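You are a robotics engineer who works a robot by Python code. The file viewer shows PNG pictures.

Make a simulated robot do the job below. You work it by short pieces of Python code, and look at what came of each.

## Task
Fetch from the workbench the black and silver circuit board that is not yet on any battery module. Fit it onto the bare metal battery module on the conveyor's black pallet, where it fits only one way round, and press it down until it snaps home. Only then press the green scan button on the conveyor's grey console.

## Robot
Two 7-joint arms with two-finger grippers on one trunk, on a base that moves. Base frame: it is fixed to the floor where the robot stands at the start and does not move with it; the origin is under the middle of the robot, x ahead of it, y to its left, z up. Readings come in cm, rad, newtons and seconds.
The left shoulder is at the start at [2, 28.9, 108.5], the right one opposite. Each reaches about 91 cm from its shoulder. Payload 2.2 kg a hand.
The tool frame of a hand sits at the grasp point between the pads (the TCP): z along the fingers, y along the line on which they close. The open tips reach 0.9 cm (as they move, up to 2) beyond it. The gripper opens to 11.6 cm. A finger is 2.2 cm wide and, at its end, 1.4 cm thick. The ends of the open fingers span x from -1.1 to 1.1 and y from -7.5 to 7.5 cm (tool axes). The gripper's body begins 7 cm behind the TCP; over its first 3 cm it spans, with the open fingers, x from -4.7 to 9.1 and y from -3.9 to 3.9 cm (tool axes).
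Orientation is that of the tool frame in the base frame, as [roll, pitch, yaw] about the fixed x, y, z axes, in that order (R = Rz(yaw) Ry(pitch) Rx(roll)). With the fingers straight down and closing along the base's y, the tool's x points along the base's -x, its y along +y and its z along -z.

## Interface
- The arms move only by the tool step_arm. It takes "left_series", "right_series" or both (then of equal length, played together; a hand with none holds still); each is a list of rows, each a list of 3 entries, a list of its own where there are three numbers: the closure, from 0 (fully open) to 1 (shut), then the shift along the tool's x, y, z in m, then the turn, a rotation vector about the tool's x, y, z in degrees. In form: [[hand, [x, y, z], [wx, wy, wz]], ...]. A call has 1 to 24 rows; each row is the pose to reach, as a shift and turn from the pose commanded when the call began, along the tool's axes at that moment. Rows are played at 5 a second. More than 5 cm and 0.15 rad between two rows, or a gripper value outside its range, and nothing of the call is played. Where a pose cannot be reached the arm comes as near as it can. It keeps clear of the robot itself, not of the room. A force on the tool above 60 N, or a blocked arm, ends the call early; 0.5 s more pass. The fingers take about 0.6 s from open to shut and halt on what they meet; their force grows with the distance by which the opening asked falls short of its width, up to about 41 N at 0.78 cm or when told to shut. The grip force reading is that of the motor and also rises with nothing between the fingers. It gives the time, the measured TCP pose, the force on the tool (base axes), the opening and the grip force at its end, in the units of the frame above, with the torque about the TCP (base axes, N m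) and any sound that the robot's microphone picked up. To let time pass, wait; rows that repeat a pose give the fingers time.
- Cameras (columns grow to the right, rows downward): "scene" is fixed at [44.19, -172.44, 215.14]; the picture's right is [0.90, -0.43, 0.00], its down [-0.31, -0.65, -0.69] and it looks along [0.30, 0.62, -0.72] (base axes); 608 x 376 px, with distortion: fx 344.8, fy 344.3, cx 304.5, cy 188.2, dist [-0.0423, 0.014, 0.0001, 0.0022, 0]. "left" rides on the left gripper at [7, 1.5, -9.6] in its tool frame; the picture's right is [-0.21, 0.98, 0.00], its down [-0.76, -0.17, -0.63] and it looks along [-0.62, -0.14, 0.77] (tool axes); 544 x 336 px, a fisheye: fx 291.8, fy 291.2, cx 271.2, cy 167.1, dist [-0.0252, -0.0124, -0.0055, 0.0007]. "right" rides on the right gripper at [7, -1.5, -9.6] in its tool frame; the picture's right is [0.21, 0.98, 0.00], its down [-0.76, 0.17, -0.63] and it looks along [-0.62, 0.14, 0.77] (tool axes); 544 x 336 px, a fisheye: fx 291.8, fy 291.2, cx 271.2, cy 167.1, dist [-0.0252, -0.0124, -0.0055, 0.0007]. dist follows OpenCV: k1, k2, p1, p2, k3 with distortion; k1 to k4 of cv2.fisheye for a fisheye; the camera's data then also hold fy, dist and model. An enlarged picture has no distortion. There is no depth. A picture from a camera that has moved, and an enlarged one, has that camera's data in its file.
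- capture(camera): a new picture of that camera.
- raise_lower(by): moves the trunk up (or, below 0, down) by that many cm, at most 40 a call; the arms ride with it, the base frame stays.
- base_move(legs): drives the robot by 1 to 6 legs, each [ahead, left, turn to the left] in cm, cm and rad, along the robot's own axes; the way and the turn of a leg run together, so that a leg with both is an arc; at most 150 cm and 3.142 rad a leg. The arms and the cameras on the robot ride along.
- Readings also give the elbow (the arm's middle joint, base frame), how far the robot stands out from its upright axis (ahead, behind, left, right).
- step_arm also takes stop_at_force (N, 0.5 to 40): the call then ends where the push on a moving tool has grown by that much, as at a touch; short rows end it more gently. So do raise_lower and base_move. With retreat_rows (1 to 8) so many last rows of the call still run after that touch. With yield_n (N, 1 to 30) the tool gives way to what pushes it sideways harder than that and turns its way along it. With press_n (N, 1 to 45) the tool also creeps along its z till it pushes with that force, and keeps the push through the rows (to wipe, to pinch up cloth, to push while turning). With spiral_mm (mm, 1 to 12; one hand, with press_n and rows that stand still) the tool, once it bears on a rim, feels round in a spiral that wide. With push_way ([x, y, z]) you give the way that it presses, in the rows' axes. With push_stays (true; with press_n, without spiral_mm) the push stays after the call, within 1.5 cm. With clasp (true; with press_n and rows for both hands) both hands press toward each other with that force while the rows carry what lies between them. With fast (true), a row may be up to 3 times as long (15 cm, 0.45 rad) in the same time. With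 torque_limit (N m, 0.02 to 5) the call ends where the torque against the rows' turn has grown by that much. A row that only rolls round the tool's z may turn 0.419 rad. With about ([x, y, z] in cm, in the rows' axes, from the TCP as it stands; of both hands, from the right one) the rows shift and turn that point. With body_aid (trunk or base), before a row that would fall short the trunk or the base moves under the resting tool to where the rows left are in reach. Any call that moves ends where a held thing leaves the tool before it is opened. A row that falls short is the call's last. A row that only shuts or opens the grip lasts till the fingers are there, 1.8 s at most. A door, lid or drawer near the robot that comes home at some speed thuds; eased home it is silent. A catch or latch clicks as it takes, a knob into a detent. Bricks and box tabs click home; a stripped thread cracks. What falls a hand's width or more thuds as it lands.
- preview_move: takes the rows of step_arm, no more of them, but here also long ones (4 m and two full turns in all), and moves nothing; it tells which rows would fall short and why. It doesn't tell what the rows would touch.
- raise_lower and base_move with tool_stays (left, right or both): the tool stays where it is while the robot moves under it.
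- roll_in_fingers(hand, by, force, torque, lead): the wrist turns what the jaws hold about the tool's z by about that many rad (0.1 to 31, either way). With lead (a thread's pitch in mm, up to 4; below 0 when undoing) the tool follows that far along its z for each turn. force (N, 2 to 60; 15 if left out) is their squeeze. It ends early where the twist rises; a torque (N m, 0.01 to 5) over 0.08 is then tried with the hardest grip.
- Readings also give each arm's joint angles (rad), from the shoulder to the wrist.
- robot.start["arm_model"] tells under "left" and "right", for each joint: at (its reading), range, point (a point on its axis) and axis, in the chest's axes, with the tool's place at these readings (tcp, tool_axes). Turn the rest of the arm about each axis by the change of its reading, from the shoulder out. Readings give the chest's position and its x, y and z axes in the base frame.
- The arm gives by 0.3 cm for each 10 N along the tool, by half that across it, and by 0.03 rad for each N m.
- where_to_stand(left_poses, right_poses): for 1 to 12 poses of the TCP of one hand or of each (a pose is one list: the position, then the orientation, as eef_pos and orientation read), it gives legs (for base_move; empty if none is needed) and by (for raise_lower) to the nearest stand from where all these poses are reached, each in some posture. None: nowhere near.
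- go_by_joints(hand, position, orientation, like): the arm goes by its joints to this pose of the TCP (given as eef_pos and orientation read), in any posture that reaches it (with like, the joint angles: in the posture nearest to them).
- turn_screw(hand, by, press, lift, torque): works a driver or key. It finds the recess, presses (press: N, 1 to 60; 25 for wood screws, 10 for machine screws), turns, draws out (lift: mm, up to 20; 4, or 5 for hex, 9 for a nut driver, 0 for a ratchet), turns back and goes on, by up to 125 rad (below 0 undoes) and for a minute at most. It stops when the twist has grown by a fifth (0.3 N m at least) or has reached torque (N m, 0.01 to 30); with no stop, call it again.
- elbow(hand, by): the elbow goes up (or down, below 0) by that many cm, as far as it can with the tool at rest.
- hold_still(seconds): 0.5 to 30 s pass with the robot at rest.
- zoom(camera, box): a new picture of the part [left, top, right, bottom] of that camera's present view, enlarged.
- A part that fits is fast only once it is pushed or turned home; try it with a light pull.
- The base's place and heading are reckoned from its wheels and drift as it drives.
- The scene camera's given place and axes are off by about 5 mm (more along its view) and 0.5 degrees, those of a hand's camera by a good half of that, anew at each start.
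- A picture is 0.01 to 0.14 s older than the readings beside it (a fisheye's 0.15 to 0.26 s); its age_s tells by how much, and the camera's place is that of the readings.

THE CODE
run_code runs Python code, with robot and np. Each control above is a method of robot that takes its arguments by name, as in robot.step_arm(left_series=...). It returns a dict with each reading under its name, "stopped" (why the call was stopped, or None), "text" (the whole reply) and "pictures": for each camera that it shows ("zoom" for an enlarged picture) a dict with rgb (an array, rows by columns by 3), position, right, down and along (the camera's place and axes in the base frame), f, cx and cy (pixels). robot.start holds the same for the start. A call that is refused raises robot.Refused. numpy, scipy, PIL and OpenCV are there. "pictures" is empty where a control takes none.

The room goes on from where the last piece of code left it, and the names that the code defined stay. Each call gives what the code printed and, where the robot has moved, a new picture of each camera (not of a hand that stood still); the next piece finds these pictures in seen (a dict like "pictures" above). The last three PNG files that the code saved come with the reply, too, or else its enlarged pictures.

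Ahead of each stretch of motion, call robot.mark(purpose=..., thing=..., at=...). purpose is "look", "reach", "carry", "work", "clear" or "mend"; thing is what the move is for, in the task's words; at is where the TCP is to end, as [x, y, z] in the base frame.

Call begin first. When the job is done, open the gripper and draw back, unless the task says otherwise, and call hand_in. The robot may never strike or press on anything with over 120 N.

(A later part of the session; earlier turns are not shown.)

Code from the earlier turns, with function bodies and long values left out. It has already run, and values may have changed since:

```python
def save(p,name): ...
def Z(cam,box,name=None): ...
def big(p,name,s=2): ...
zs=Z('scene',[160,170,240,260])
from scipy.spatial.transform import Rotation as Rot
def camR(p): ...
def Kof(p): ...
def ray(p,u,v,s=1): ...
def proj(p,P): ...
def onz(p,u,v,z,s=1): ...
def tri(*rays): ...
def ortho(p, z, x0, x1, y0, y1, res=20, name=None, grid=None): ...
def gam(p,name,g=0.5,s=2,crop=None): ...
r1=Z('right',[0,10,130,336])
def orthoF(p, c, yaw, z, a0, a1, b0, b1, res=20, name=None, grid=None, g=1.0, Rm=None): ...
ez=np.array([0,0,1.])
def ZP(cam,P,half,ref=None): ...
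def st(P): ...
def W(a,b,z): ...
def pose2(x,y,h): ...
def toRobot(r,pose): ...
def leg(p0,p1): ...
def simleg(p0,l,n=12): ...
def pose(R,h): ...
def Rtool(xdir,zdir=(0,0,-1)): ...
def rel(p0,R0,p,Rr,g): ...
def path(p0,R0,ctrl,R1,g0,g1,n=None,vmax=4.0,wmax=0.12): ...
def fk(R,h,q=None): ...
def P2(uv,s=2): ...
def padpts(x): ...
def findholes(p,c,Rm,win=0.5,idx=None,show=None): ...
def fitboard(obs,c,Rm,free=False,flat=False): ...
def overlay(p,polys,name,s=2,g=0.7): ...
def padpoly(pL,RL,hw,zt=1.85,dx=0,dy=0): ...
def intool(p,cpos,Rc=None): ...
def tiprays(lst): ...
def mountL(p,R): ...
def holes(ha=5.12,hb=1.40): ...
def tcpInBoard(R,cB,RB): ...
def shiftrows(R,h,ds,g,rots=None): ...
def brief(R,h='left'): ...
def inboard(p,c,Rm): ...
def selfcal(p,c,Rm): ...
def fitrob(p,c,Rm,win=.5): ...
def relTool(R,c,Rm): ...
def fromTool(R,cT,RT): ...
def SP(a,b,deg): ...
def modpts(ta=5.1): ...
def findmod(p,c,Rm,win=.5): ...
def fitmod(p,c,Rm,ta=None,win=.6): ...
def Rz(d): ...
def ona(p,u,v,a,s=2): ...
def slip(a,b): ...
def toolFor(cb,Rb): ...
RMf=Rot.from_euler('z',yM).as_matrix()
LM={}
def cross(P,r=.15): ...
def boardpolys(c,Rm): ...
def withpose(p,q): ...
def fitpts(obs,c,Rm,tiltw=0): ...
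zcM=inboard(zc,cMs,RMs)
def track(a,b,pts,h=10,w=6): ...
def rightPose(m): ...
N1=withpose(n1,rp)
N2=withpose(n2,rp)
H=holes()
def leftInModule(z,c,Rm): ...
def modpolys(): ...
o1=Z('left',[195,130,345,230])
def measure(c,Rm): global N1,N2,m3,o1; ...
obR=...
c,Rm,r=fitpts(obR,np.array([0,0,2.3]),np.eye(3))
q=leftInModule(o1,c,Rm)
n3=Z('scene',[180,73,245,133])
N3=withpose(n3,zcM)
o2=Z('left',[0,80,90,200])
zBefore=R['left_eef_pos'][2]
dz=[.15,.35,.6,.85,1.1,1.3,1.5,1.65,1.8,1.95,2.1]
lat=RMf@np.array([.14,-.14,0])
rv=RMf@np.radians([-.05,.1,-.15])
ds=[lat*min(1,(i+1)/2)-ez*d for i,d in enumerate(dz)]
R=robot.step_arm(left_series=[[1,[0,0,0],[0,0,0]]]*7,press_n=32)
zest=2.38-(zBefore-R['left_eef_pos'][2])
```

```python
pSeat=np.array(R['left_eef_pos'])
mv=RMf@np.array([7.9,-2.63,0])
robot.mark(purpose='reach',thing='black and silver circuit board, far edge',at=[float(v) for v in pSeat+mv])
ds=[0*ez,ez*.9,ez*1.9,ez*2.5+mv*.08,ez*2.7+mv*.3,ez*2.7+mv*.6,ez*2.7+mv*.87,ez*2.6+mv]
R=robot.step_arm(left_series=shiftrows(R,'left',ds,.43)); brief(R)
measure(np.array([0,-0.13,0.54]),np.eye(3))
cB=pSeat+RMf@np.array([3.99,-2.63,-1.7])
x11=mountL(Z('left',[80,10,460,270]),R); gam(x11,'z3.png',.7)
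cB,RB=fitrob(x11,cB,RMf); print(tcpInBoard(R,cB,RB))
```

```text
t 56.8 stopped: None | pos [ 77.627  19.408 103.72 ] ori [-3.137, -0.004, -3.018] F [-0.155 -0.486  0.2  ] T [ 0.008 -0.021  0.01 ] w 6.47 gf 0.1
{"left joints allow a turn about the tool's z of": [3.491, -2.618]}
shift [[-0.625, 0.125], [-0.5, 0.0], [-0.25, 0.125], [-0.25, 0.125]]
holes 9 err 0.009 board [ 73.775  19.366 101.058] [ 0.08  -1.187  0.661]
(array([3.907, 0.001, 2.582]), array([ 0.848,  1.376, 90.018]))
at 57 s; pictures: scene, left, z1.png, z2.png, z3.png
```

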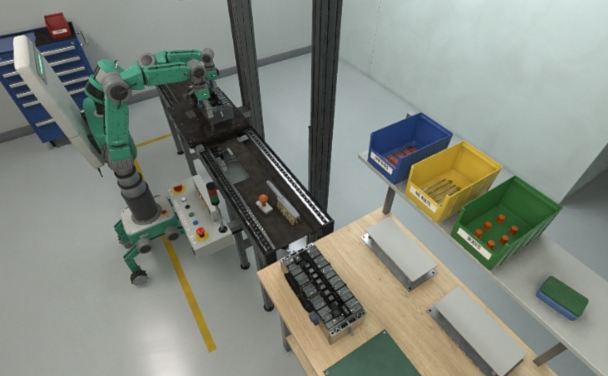

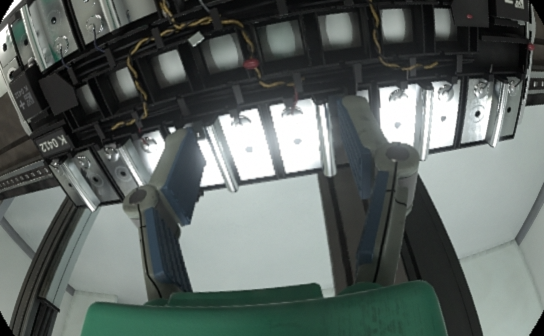

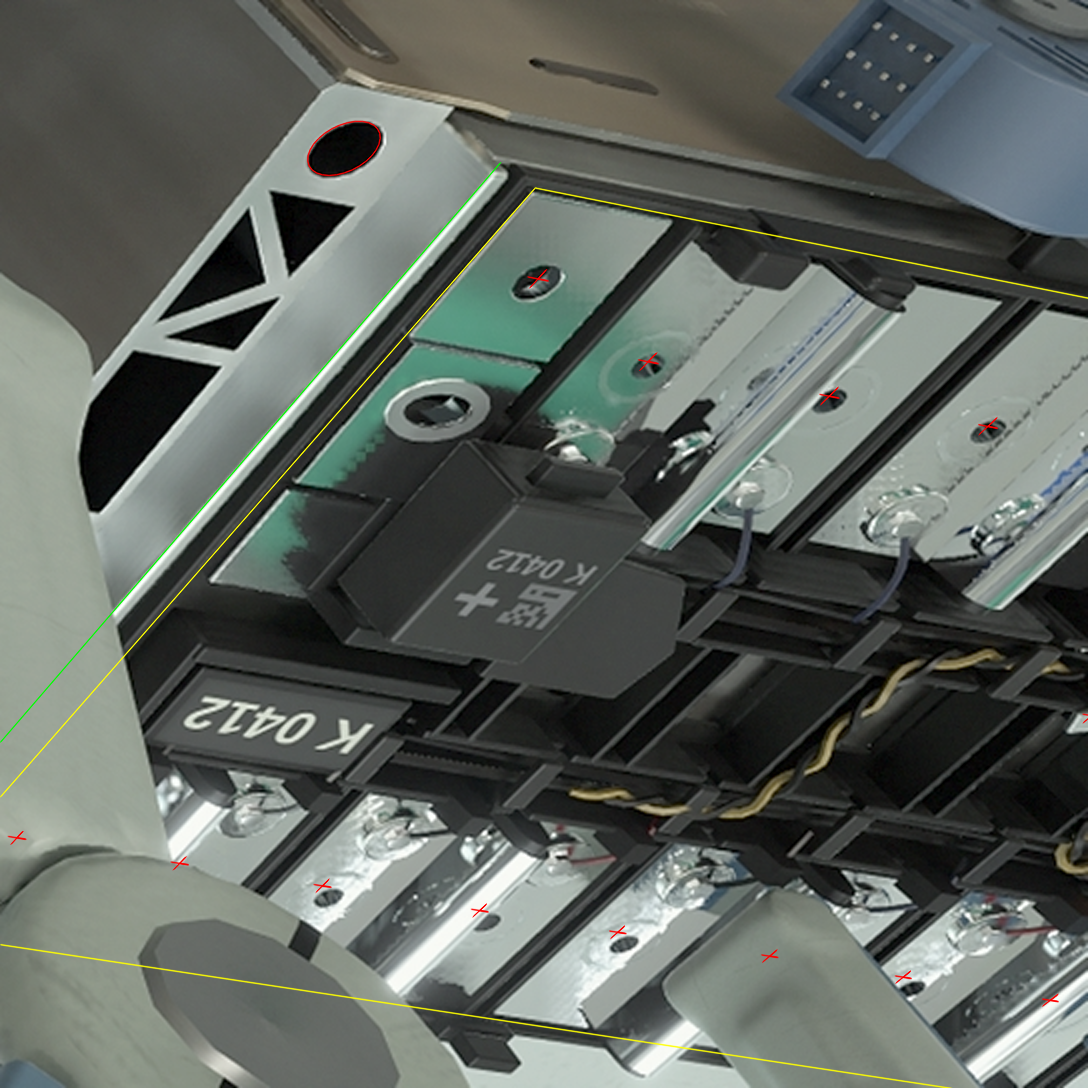

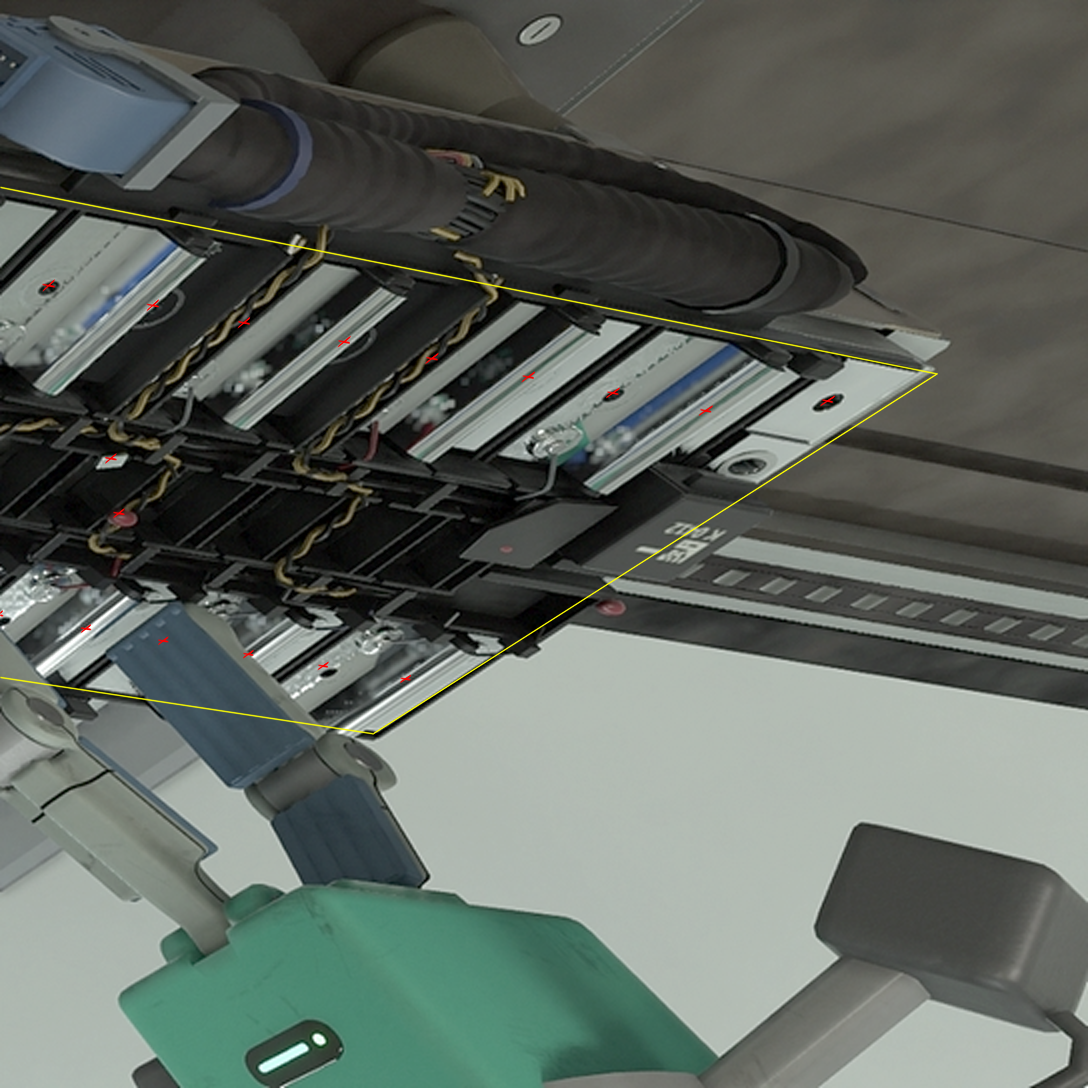

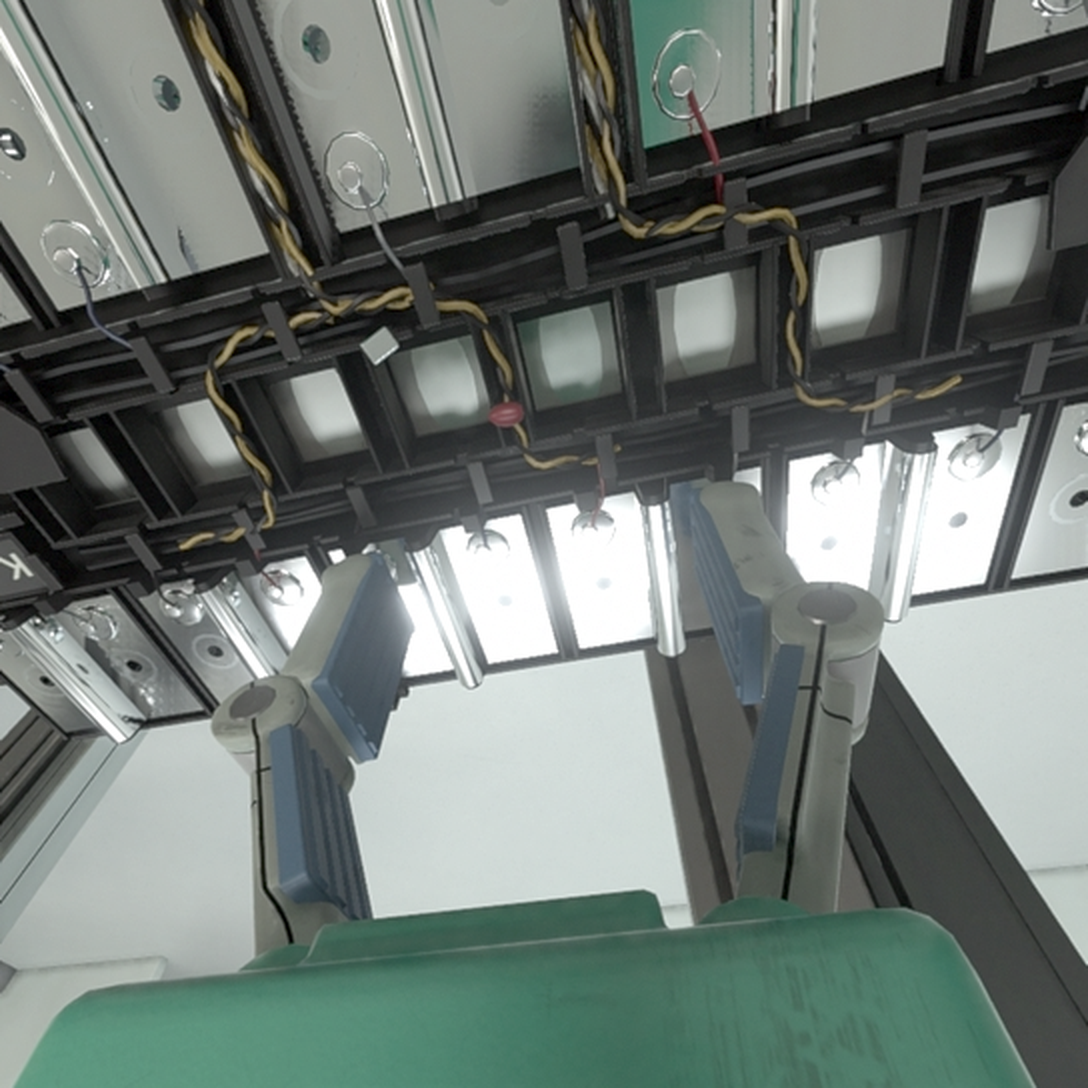

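```python
robot.mark(purpose='work',thing='black and silver circuit board, pressed onto the battery module',at=[float(v) for v in np.array(R['left_eef_pos'])-ez*1.1])
zHover=R['left_eef_pos'][2]
R=robot.step_arm(left_series=[[.43,[0,0,0],[0,0,0]]]*12,press_n=35); brief(R); print(R['text'])
measure(np.array([0,-0.13,0.54]),np.eye(3))
x12=mountL(Z('left',[80,10,460,270]),R); gam(x12,'z3.png',.7)
cB,RB=fitrob(x12,cB,RMf); print(tcpInBoard(R,cB,RB))
```

```text
t 58.5 stopped: stopped in row 6 (left hand): the force on the tool passed its limit at 112 N (the readings are from after the stop); the commanded pose is now the measured one | pos [ 77.788  19.501 102.65 ] ori [-3.141, 0.009, -3.018] F [-1.667  0.388  4.1  ] T [ 0.016  0.049 -0.01 ] w 6.47 gf 0.2
{'left_mean force': [1.42, 0.49, 10.57], 'right_mean force': [0.12, -0.25, -0.09], "left joints allow a turn about the tool's z of": [3.491, -2.618], 'heard': 'snap', 'stops so far': '1, the hardest at 112 N', 'stopped in row 6 (left hand)': 'the force on the tool passed its limit at 112 N (the readings are from after the stop); the commanded pose is now the measured one'}
time_s: 58.5
left_eef_pos: [75.13, 28.05, 102.65]
left_orientation: [-3.141, 0.009, -3.018]
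left_wrist_force: [-1.7, 0.2, 4.1]
left_mean force: [1.42, 0.49, 10.57]
left_ft_torque: [0.01, 0.05, -0.01]
left_grip_width: 6.47
left_grip_force: 0.2
left_joint angles: [2.0, 0.106, 1.002, 0.754, -0.916, -1.552, 0.513]
left_elbow: [42.33, 38.33, 121.98]
right_eef_pos: [61.78, -20.48, 120.54]
right_orientation: [3.141, -0.002, -3.011]
right_wrist_force: [0.5, 0.2, 0.4]
right_mean force: [0.12, -0.25, -0.09]
right_ft_torque: [0.0, 0.01, 0.02]
right_grip_width: 11.42
right_grip_force: 0.0
right_joint angles: [2.916, 0.033, -0.014, 1.48, -0.028, -1.433, -0.017]
right_elbow: [28.01, -24.46, 143.39]
left joints allow a turn about the tool's z of: [3.491, -2.618]
trunk travel left (down, up): [-22.8, 26.2]
robot x, y, heading: [10.64, 4.2, 0.127]
stands out: [72.0, 30.8, 38.4, 38.4]
chest position: [11.21, 3.81, 108.4]
chest axes: [[0.9915, 0.13, -0.0035], [-0.13, 0.9915, 0.0009], [0.0036, -0.0005, 1.0]]
heard: snap
stops so far: 1, the hardest at 112 N
stopped in row 6 (left hand): the force on the tool passed its limit at 112 N (the readings are from after the stop); the commanded pose is now the measured one
shift [[-0.375, 0.875], [-0.375, 0.75], [-0.375, 0.75], [-0.5, 0.875]]
holes 7 err 0.003 board [ 73.853  19.49  100.895] [-0.037 -0.069  0.681]
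(array([ 3.937, -0.038,  1.75 ]), array([-0.348, -0.354, 90.   ]))
at 58 s; hardest force stop 112 N; pictures: scene, left, z1.png, z2.png, z3.png
```

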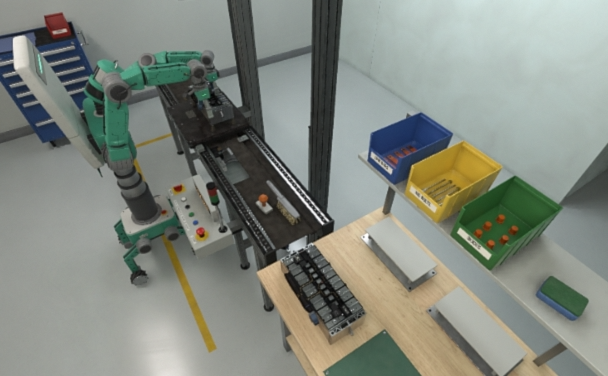

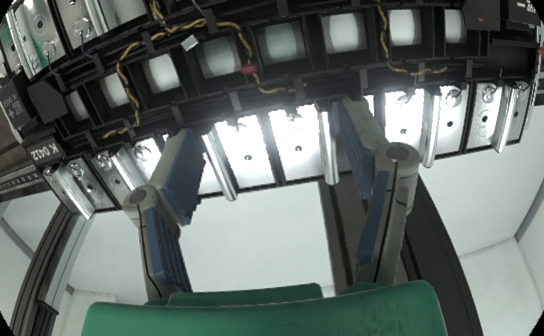

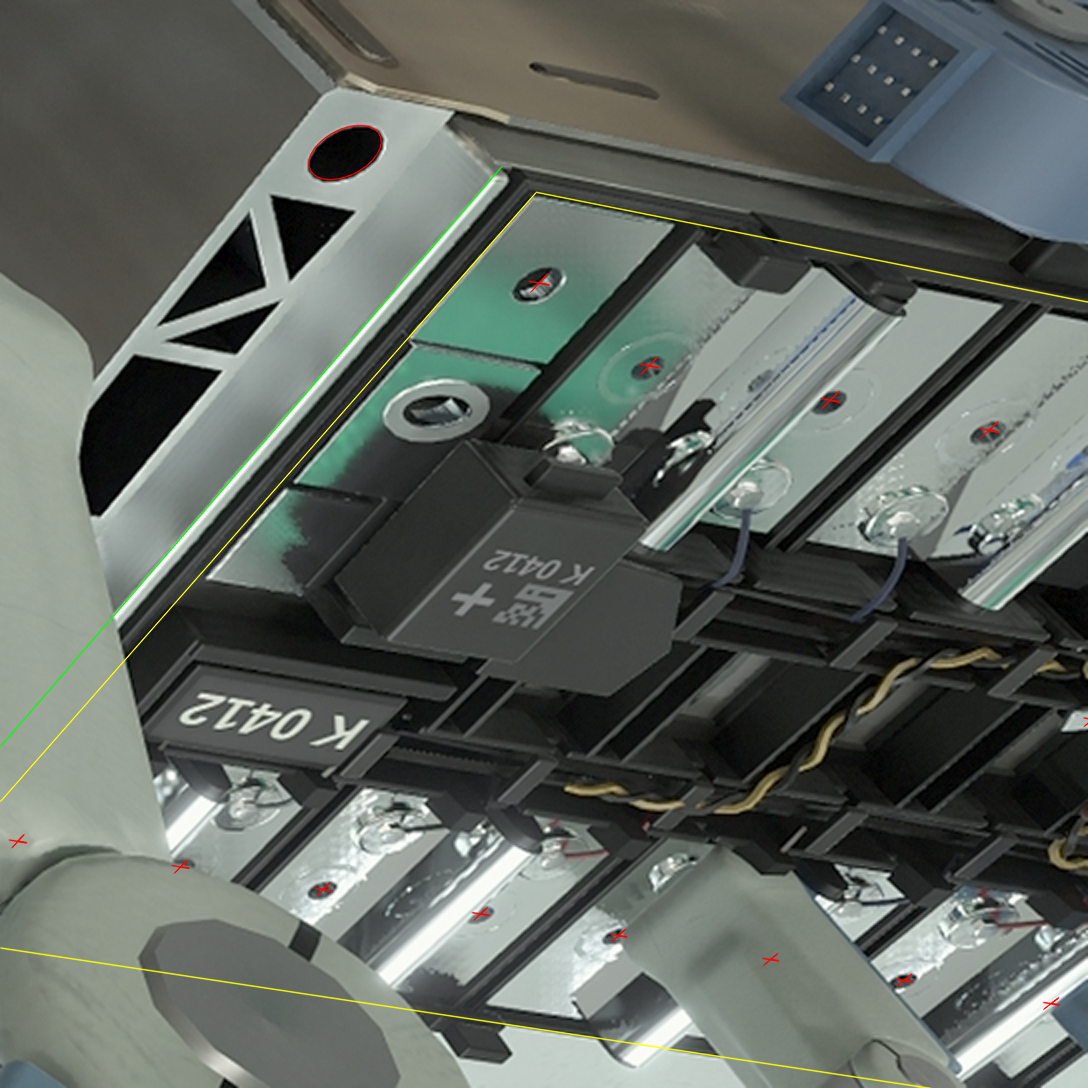

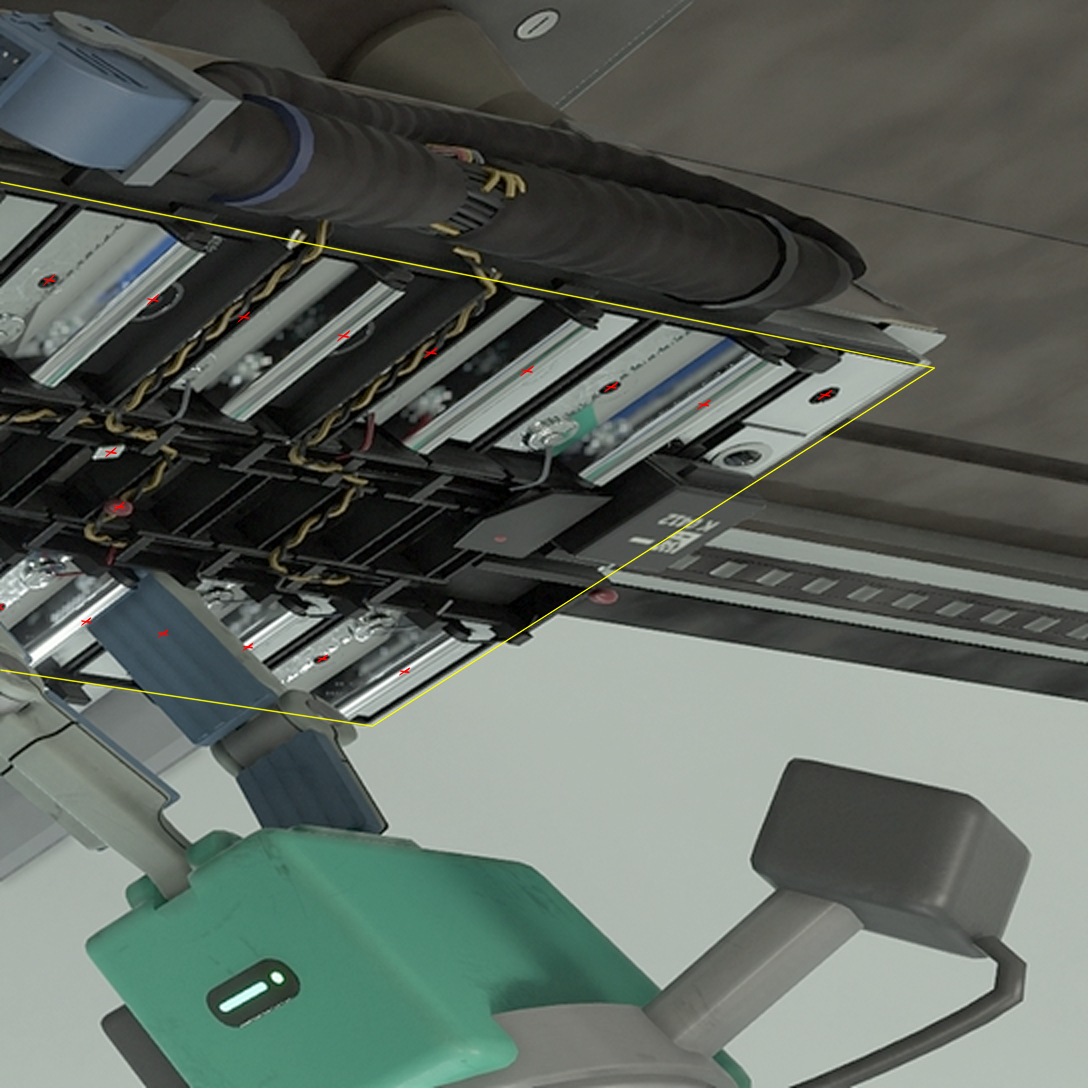

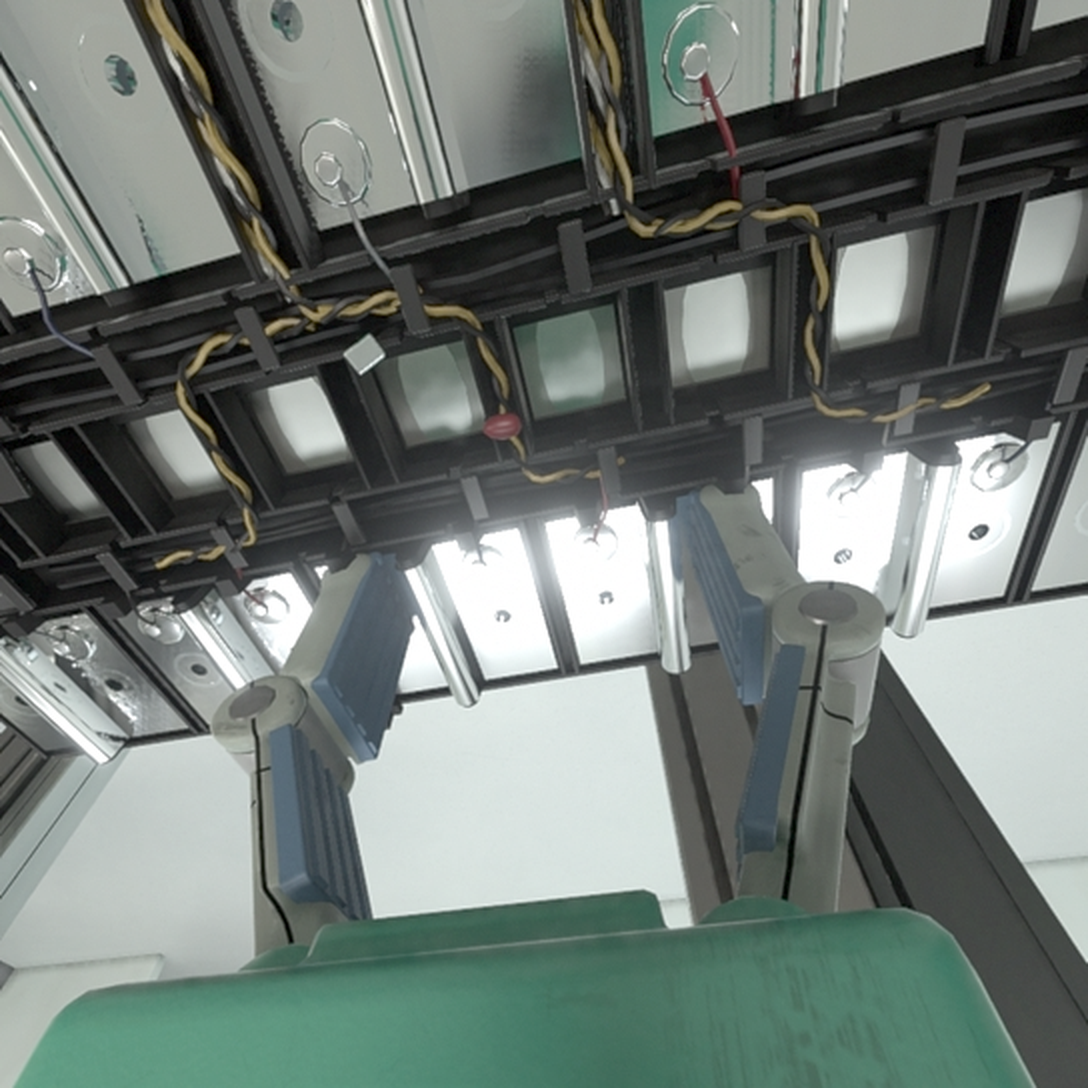

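```python
robot.mark(purpose='work',thing='black and silver circuit board, light pull to check the fit',at=[float(v) for v in R['left_eef_pos']])
R=robot.step_arm(left_series=[[.56,[0,0,0],[0,0,0]]]); brief(R)
R=robot.step_arm(left_series=[[.56,[0,0,-d/100],[0,0,0]] for d in (.12,.25,.38,.5,.6,.6,.6)],stop_at_force=16); brief(R)
measure(np.array([0,-0.13,0.54]),np.eye(3))
```

```text
t 59.4 stopped: None | pos [ 77.8    19.509 102.7  ] ori [-3.141, 0.009, -3.018] F [-1.527 -2.848  4.8  ] T [-0.111 -0.36   0.   ] w 5.95 gf 40.7
{'left_mean force': [-0.43, -1.02, 5.3], 'right_mean force': [0.05, 0.1, -0.19], "left joints allow a turn about the tool's z of": [3.491, -2.618], 'stops so far': '1, the hardest at 112 N'}
t 61.0 stopped: None | pos [ 77.8    19.509 102.7  ] ori [-3.141, 0.009, -3.018] F [-2.617 -0.008 -7.9  ] T [-0.031 -0.097  0.03 ] w 5.95 gf 40.9
{'left_mean force': [-3.35, -0.76, -7.03], 'right_mean force': [-0.15, 0.28, -0.51], "left joints allow a turn about the tool's z of": [3.491, -2.618], 'stops so far': '1, the hardest at 112 N'}
shift [[-0.25, -0.25], [-0.25, -0.25], [0.0, -0.25], [0.0, -0.25]]
at 61 s; pictures: scene, left, z1.png, z2.png, z3.png
```

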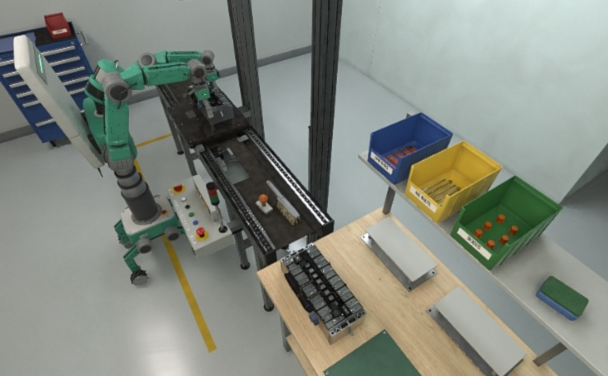

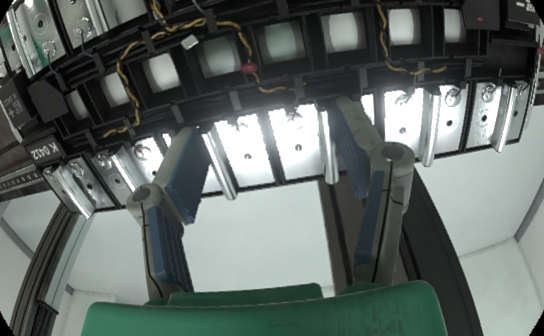

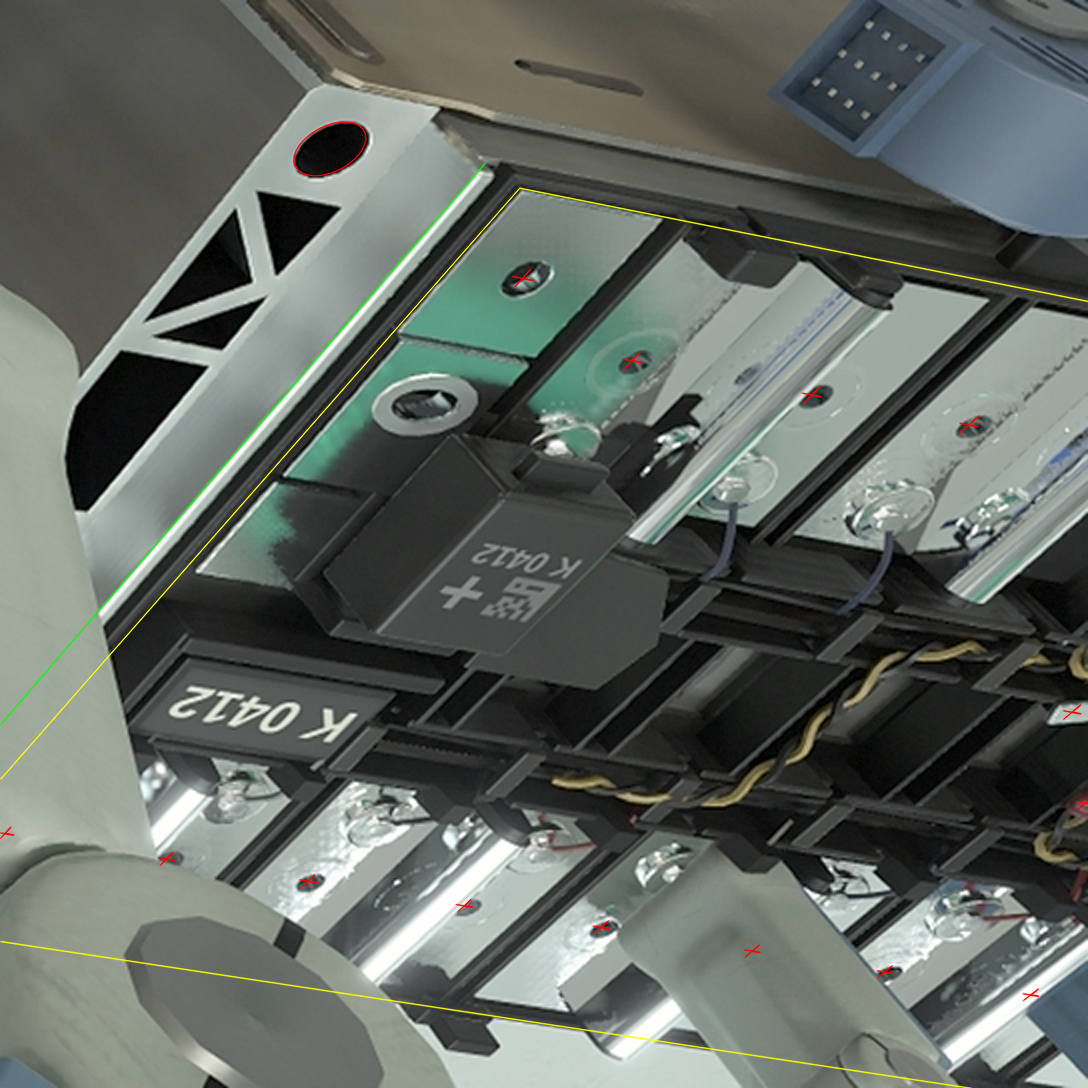

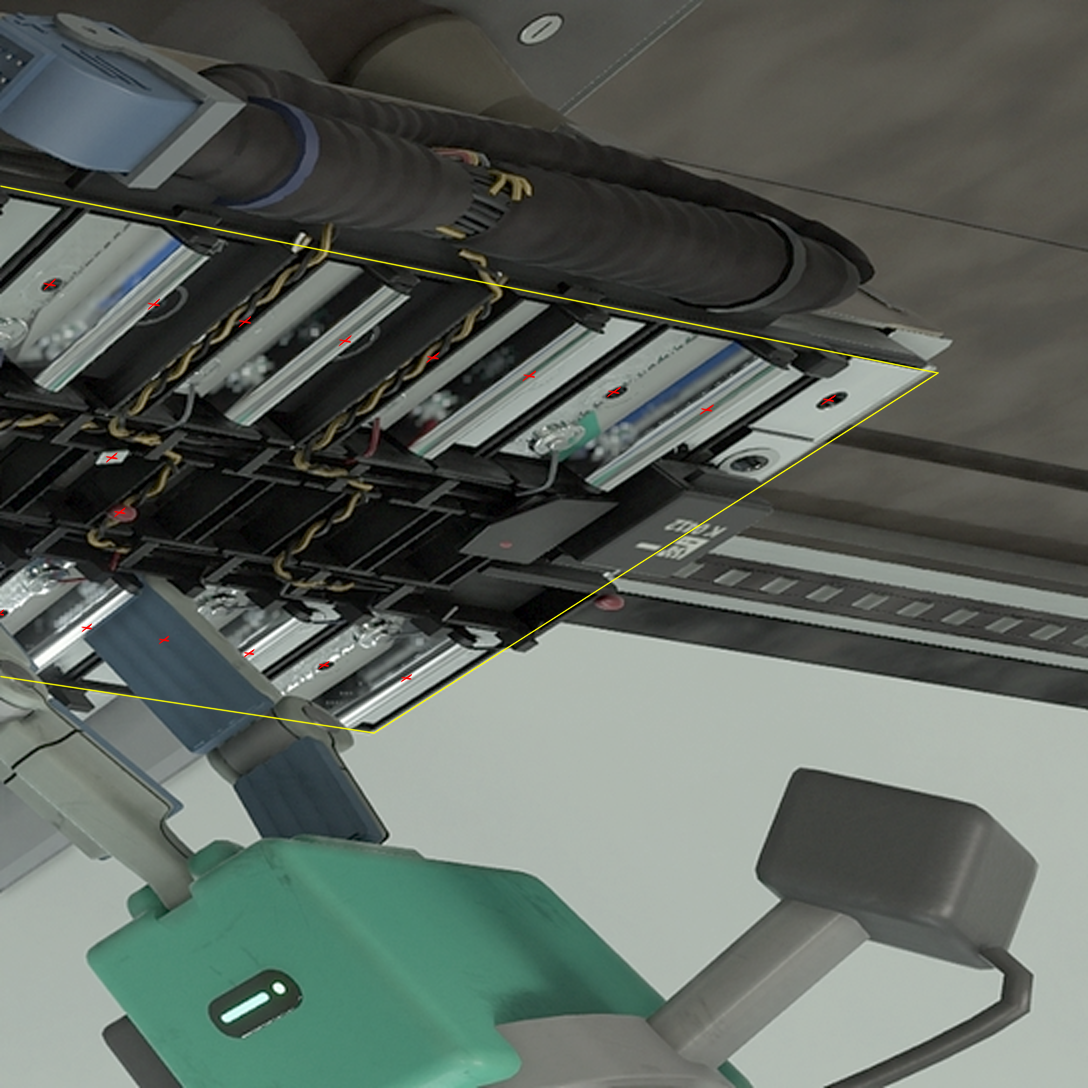

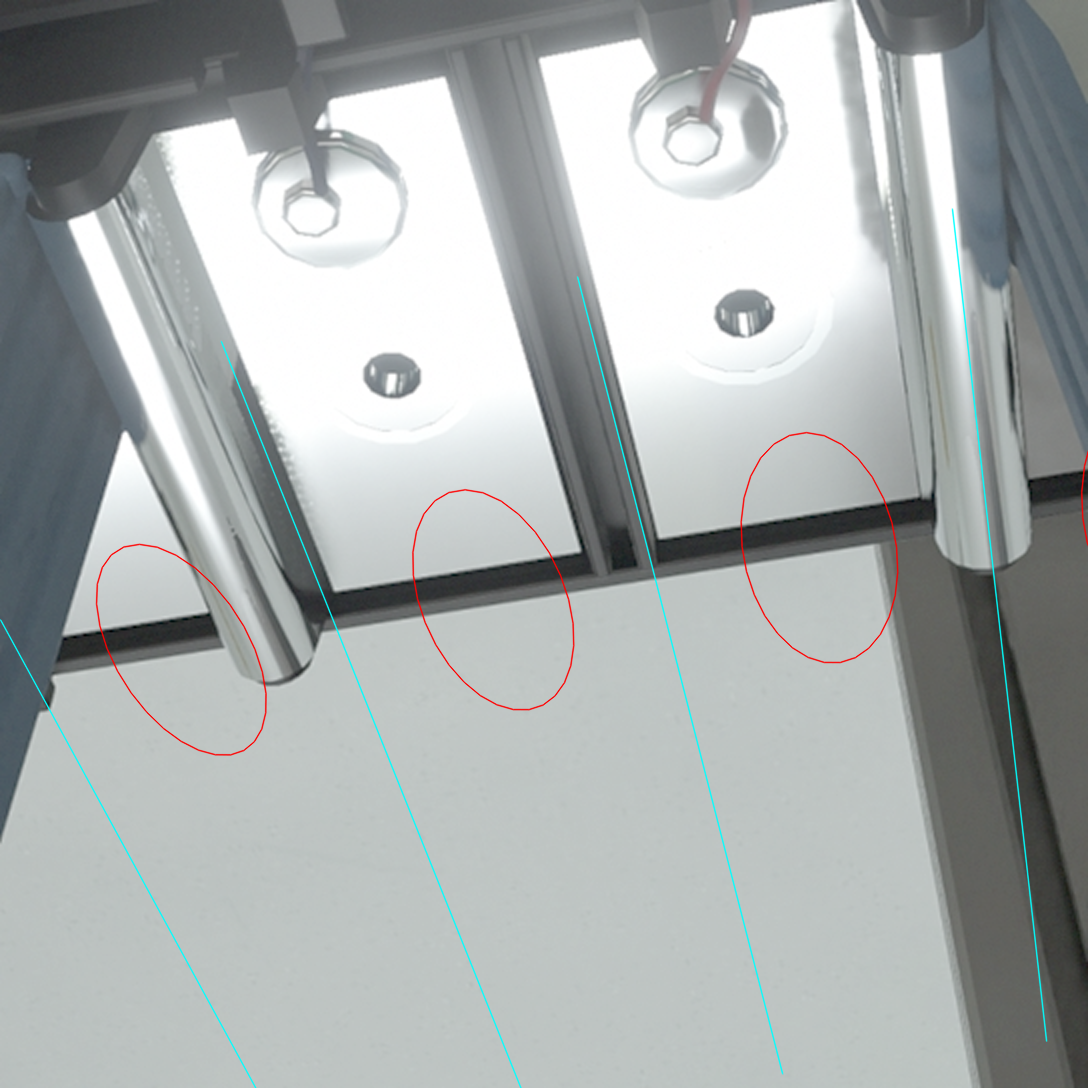

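```python
pL,RL=pose(R,'left'); endL=W(54,21,119)
robot.mark(purpose='clear',thing='black and silver circuit board',at=[float(v) for v in endL])
rows=path(pL,RL,[pL+ez*12,endL],RL,.40,0)
for r_ in rows[:2]: r_[0]=.40
rows=[[.40,[0,0,0],[0,0,0]]]+rows
pv=robot.preview_move(left_series=rows)['text']; print(len(rows),pv)
if pv.startswith('every row'):
    R=robot.step_arm(left_series=rows); brief(R)
measure(np.array([0,-0.13,0.54]),np.eye(3))
zs2=Z('scene',[160,170,240,260]); big(zs2,'z3.png'); gam(m3,'z2.png',.7)
print('display top corners',st(tri(ray(zs,545,60,2),ray(r1,538,394,2))[0]),st(tri(ray(zs,708,350,2),ray(r1,333,372,2))[0]))
```

```text
12 every row is in reach
t 65.8 stopped: None | pos [ 54.166  20.892 119.46 ] ori [-3.141, 0.009, -3.019] F [ 0.374 -1.149 -0.5  ] T [ 0.01  -0.001  0.02 ] w 11.36 gf 0.0
{"left joints allow a turn about the tool's z of": [4.189, -2.618], 'stops so far': '1, the hardest at 112 N'}
shift [[-1.375, 0.0], [-1.25, 0.0], [-0.75, 0.0], [-0.875, 0.125]]
display top corners [ 42.403 -36.849  89.949] [ 42.625 -64.181  89.579]
at 66 s; pictures: scene, left, z1.png, z3.png, z2.png
```

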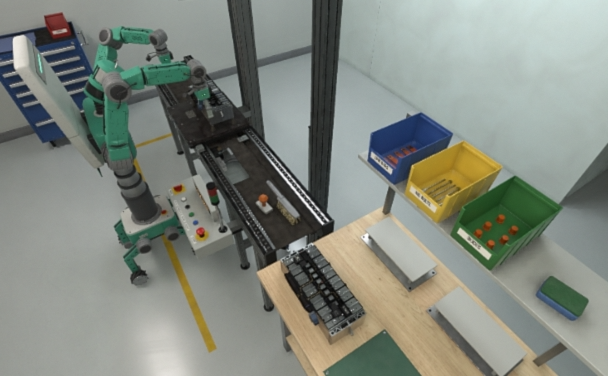

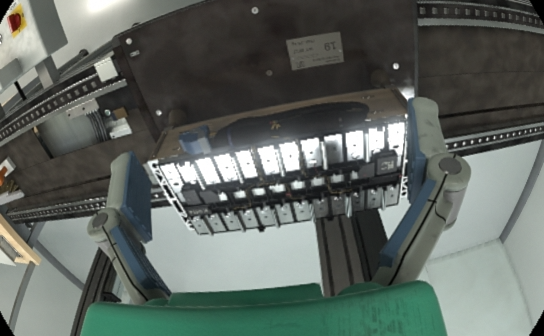

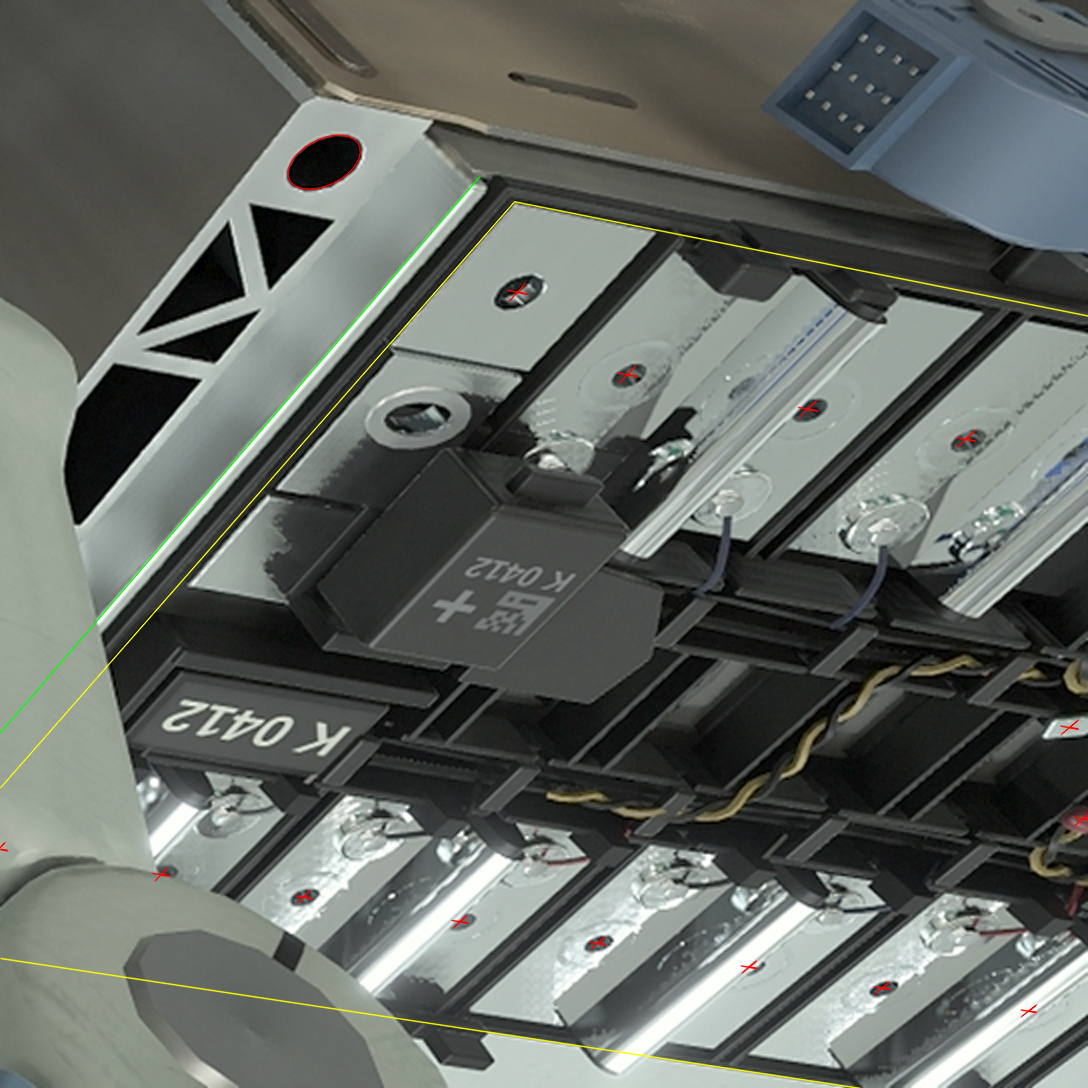

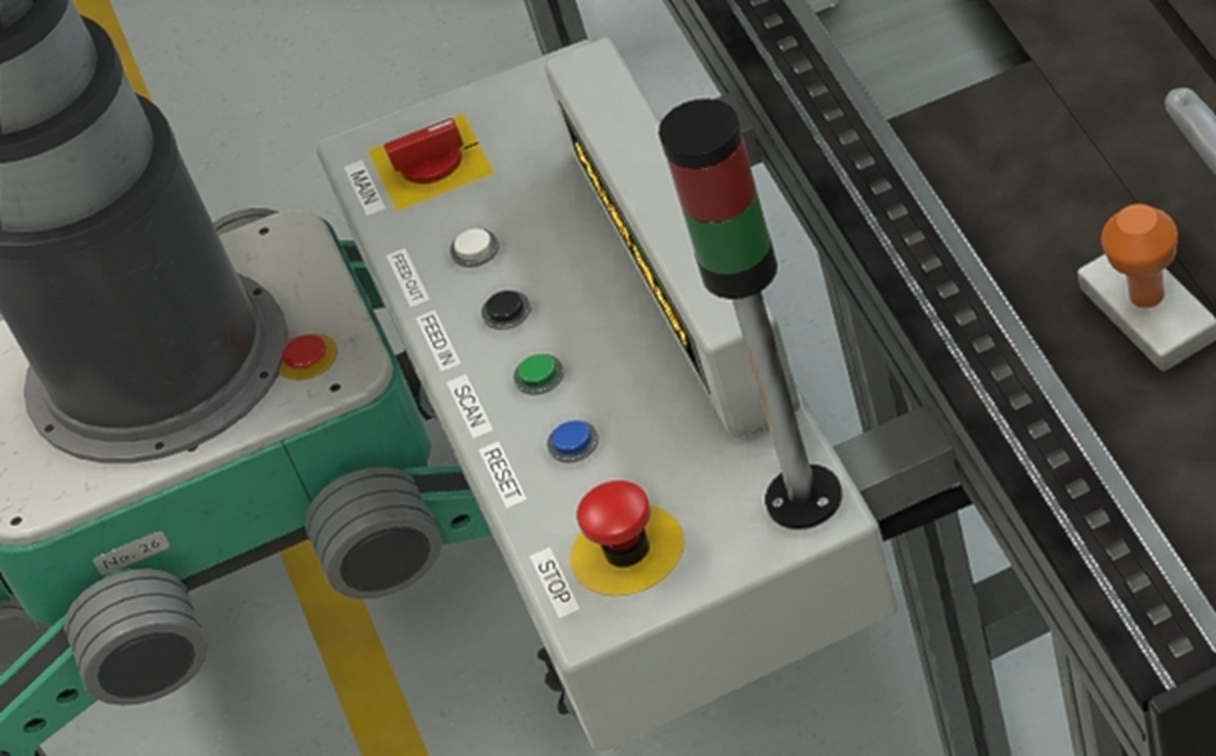

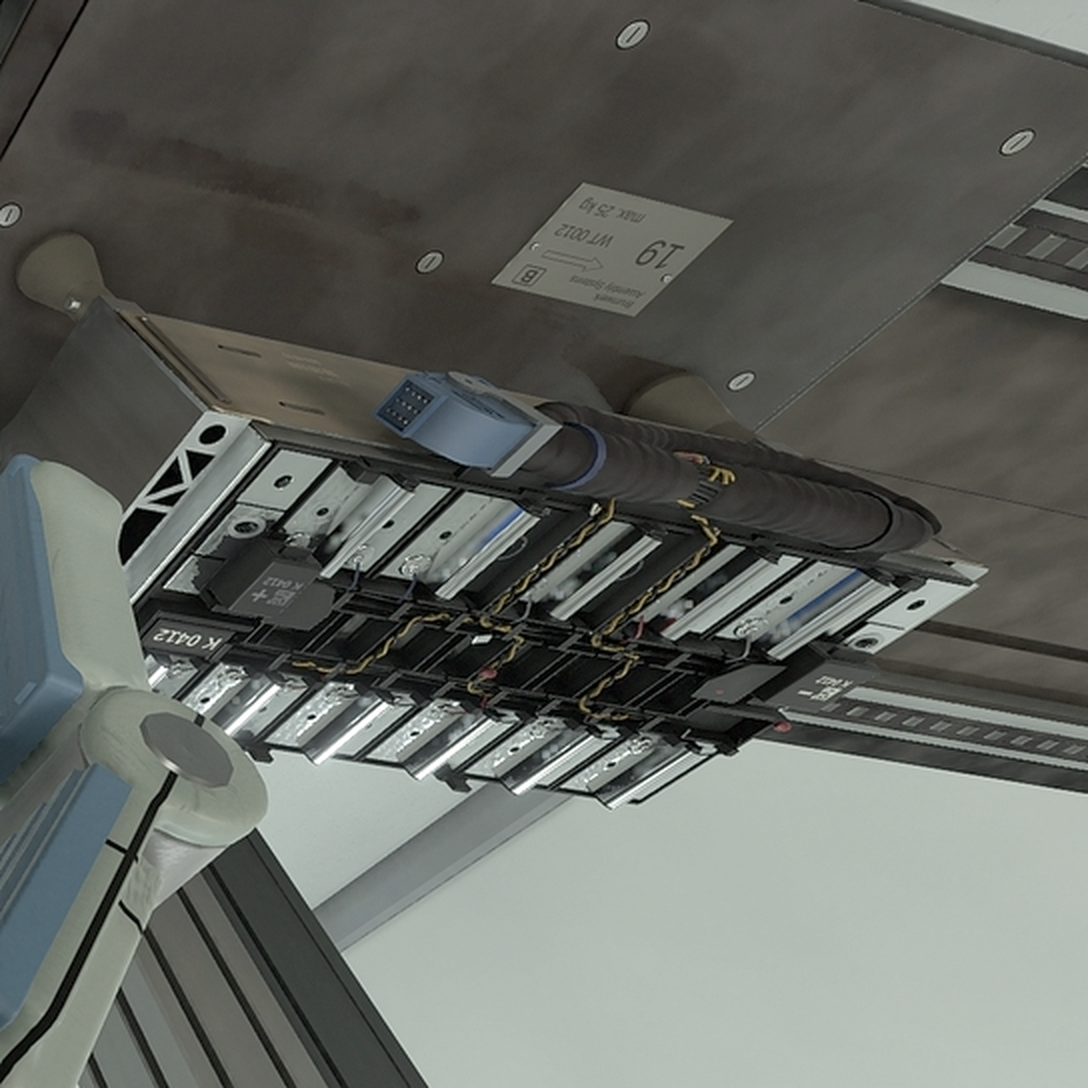

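```python
BTN=W(34.7,-51.7,81.9)
pR,RR=pose(R,'right')
robot.mark(purpose='reach',thing='green scan button',at=[float(v) for v in BTN+ez*2])
rows=path(pR,RR,[W(36,-49,109),BTN+ez*7],RR,0,1)
pv=robot.preview_move(right_series=rows+[rel(pR,RR,BTN+ez*1,RR,1)])['text']; print(len(rows),pv)
if pv.startswith('every row'):
    R=robot.step_arm(right_series=rows); brief(R,'right'); print(R['right_joint angles'],st(R['right_elbow']))
    b1=Z('right',[130,20,400,250]); big(b1,'z1.png')
    zs3=Z('scene',[160,170,240,260]); big(zs3,'z2.png')
```

```text
17 every row is in reach
t 70.1 stopped: None | pos [ 34.744 -51.605  88.9  ] ori [3.138, -0.002, -3.013] F [-0.64   0.575  0.7  ] T [0.001 0.01  0.   ] w 0.0 gf 30.8
{"right joints allow a turn about the tool's z of": [5.061, -2.443], 'stops so far': '1, the hardest at 112 N'}
[2.735, 0.227, -0.909, 2.349, 0.487, -0.412, -1.365] [ 29.56 -36.1  139.85]
at 70 s; pictures: scene, right, z1.png, z2.png
```

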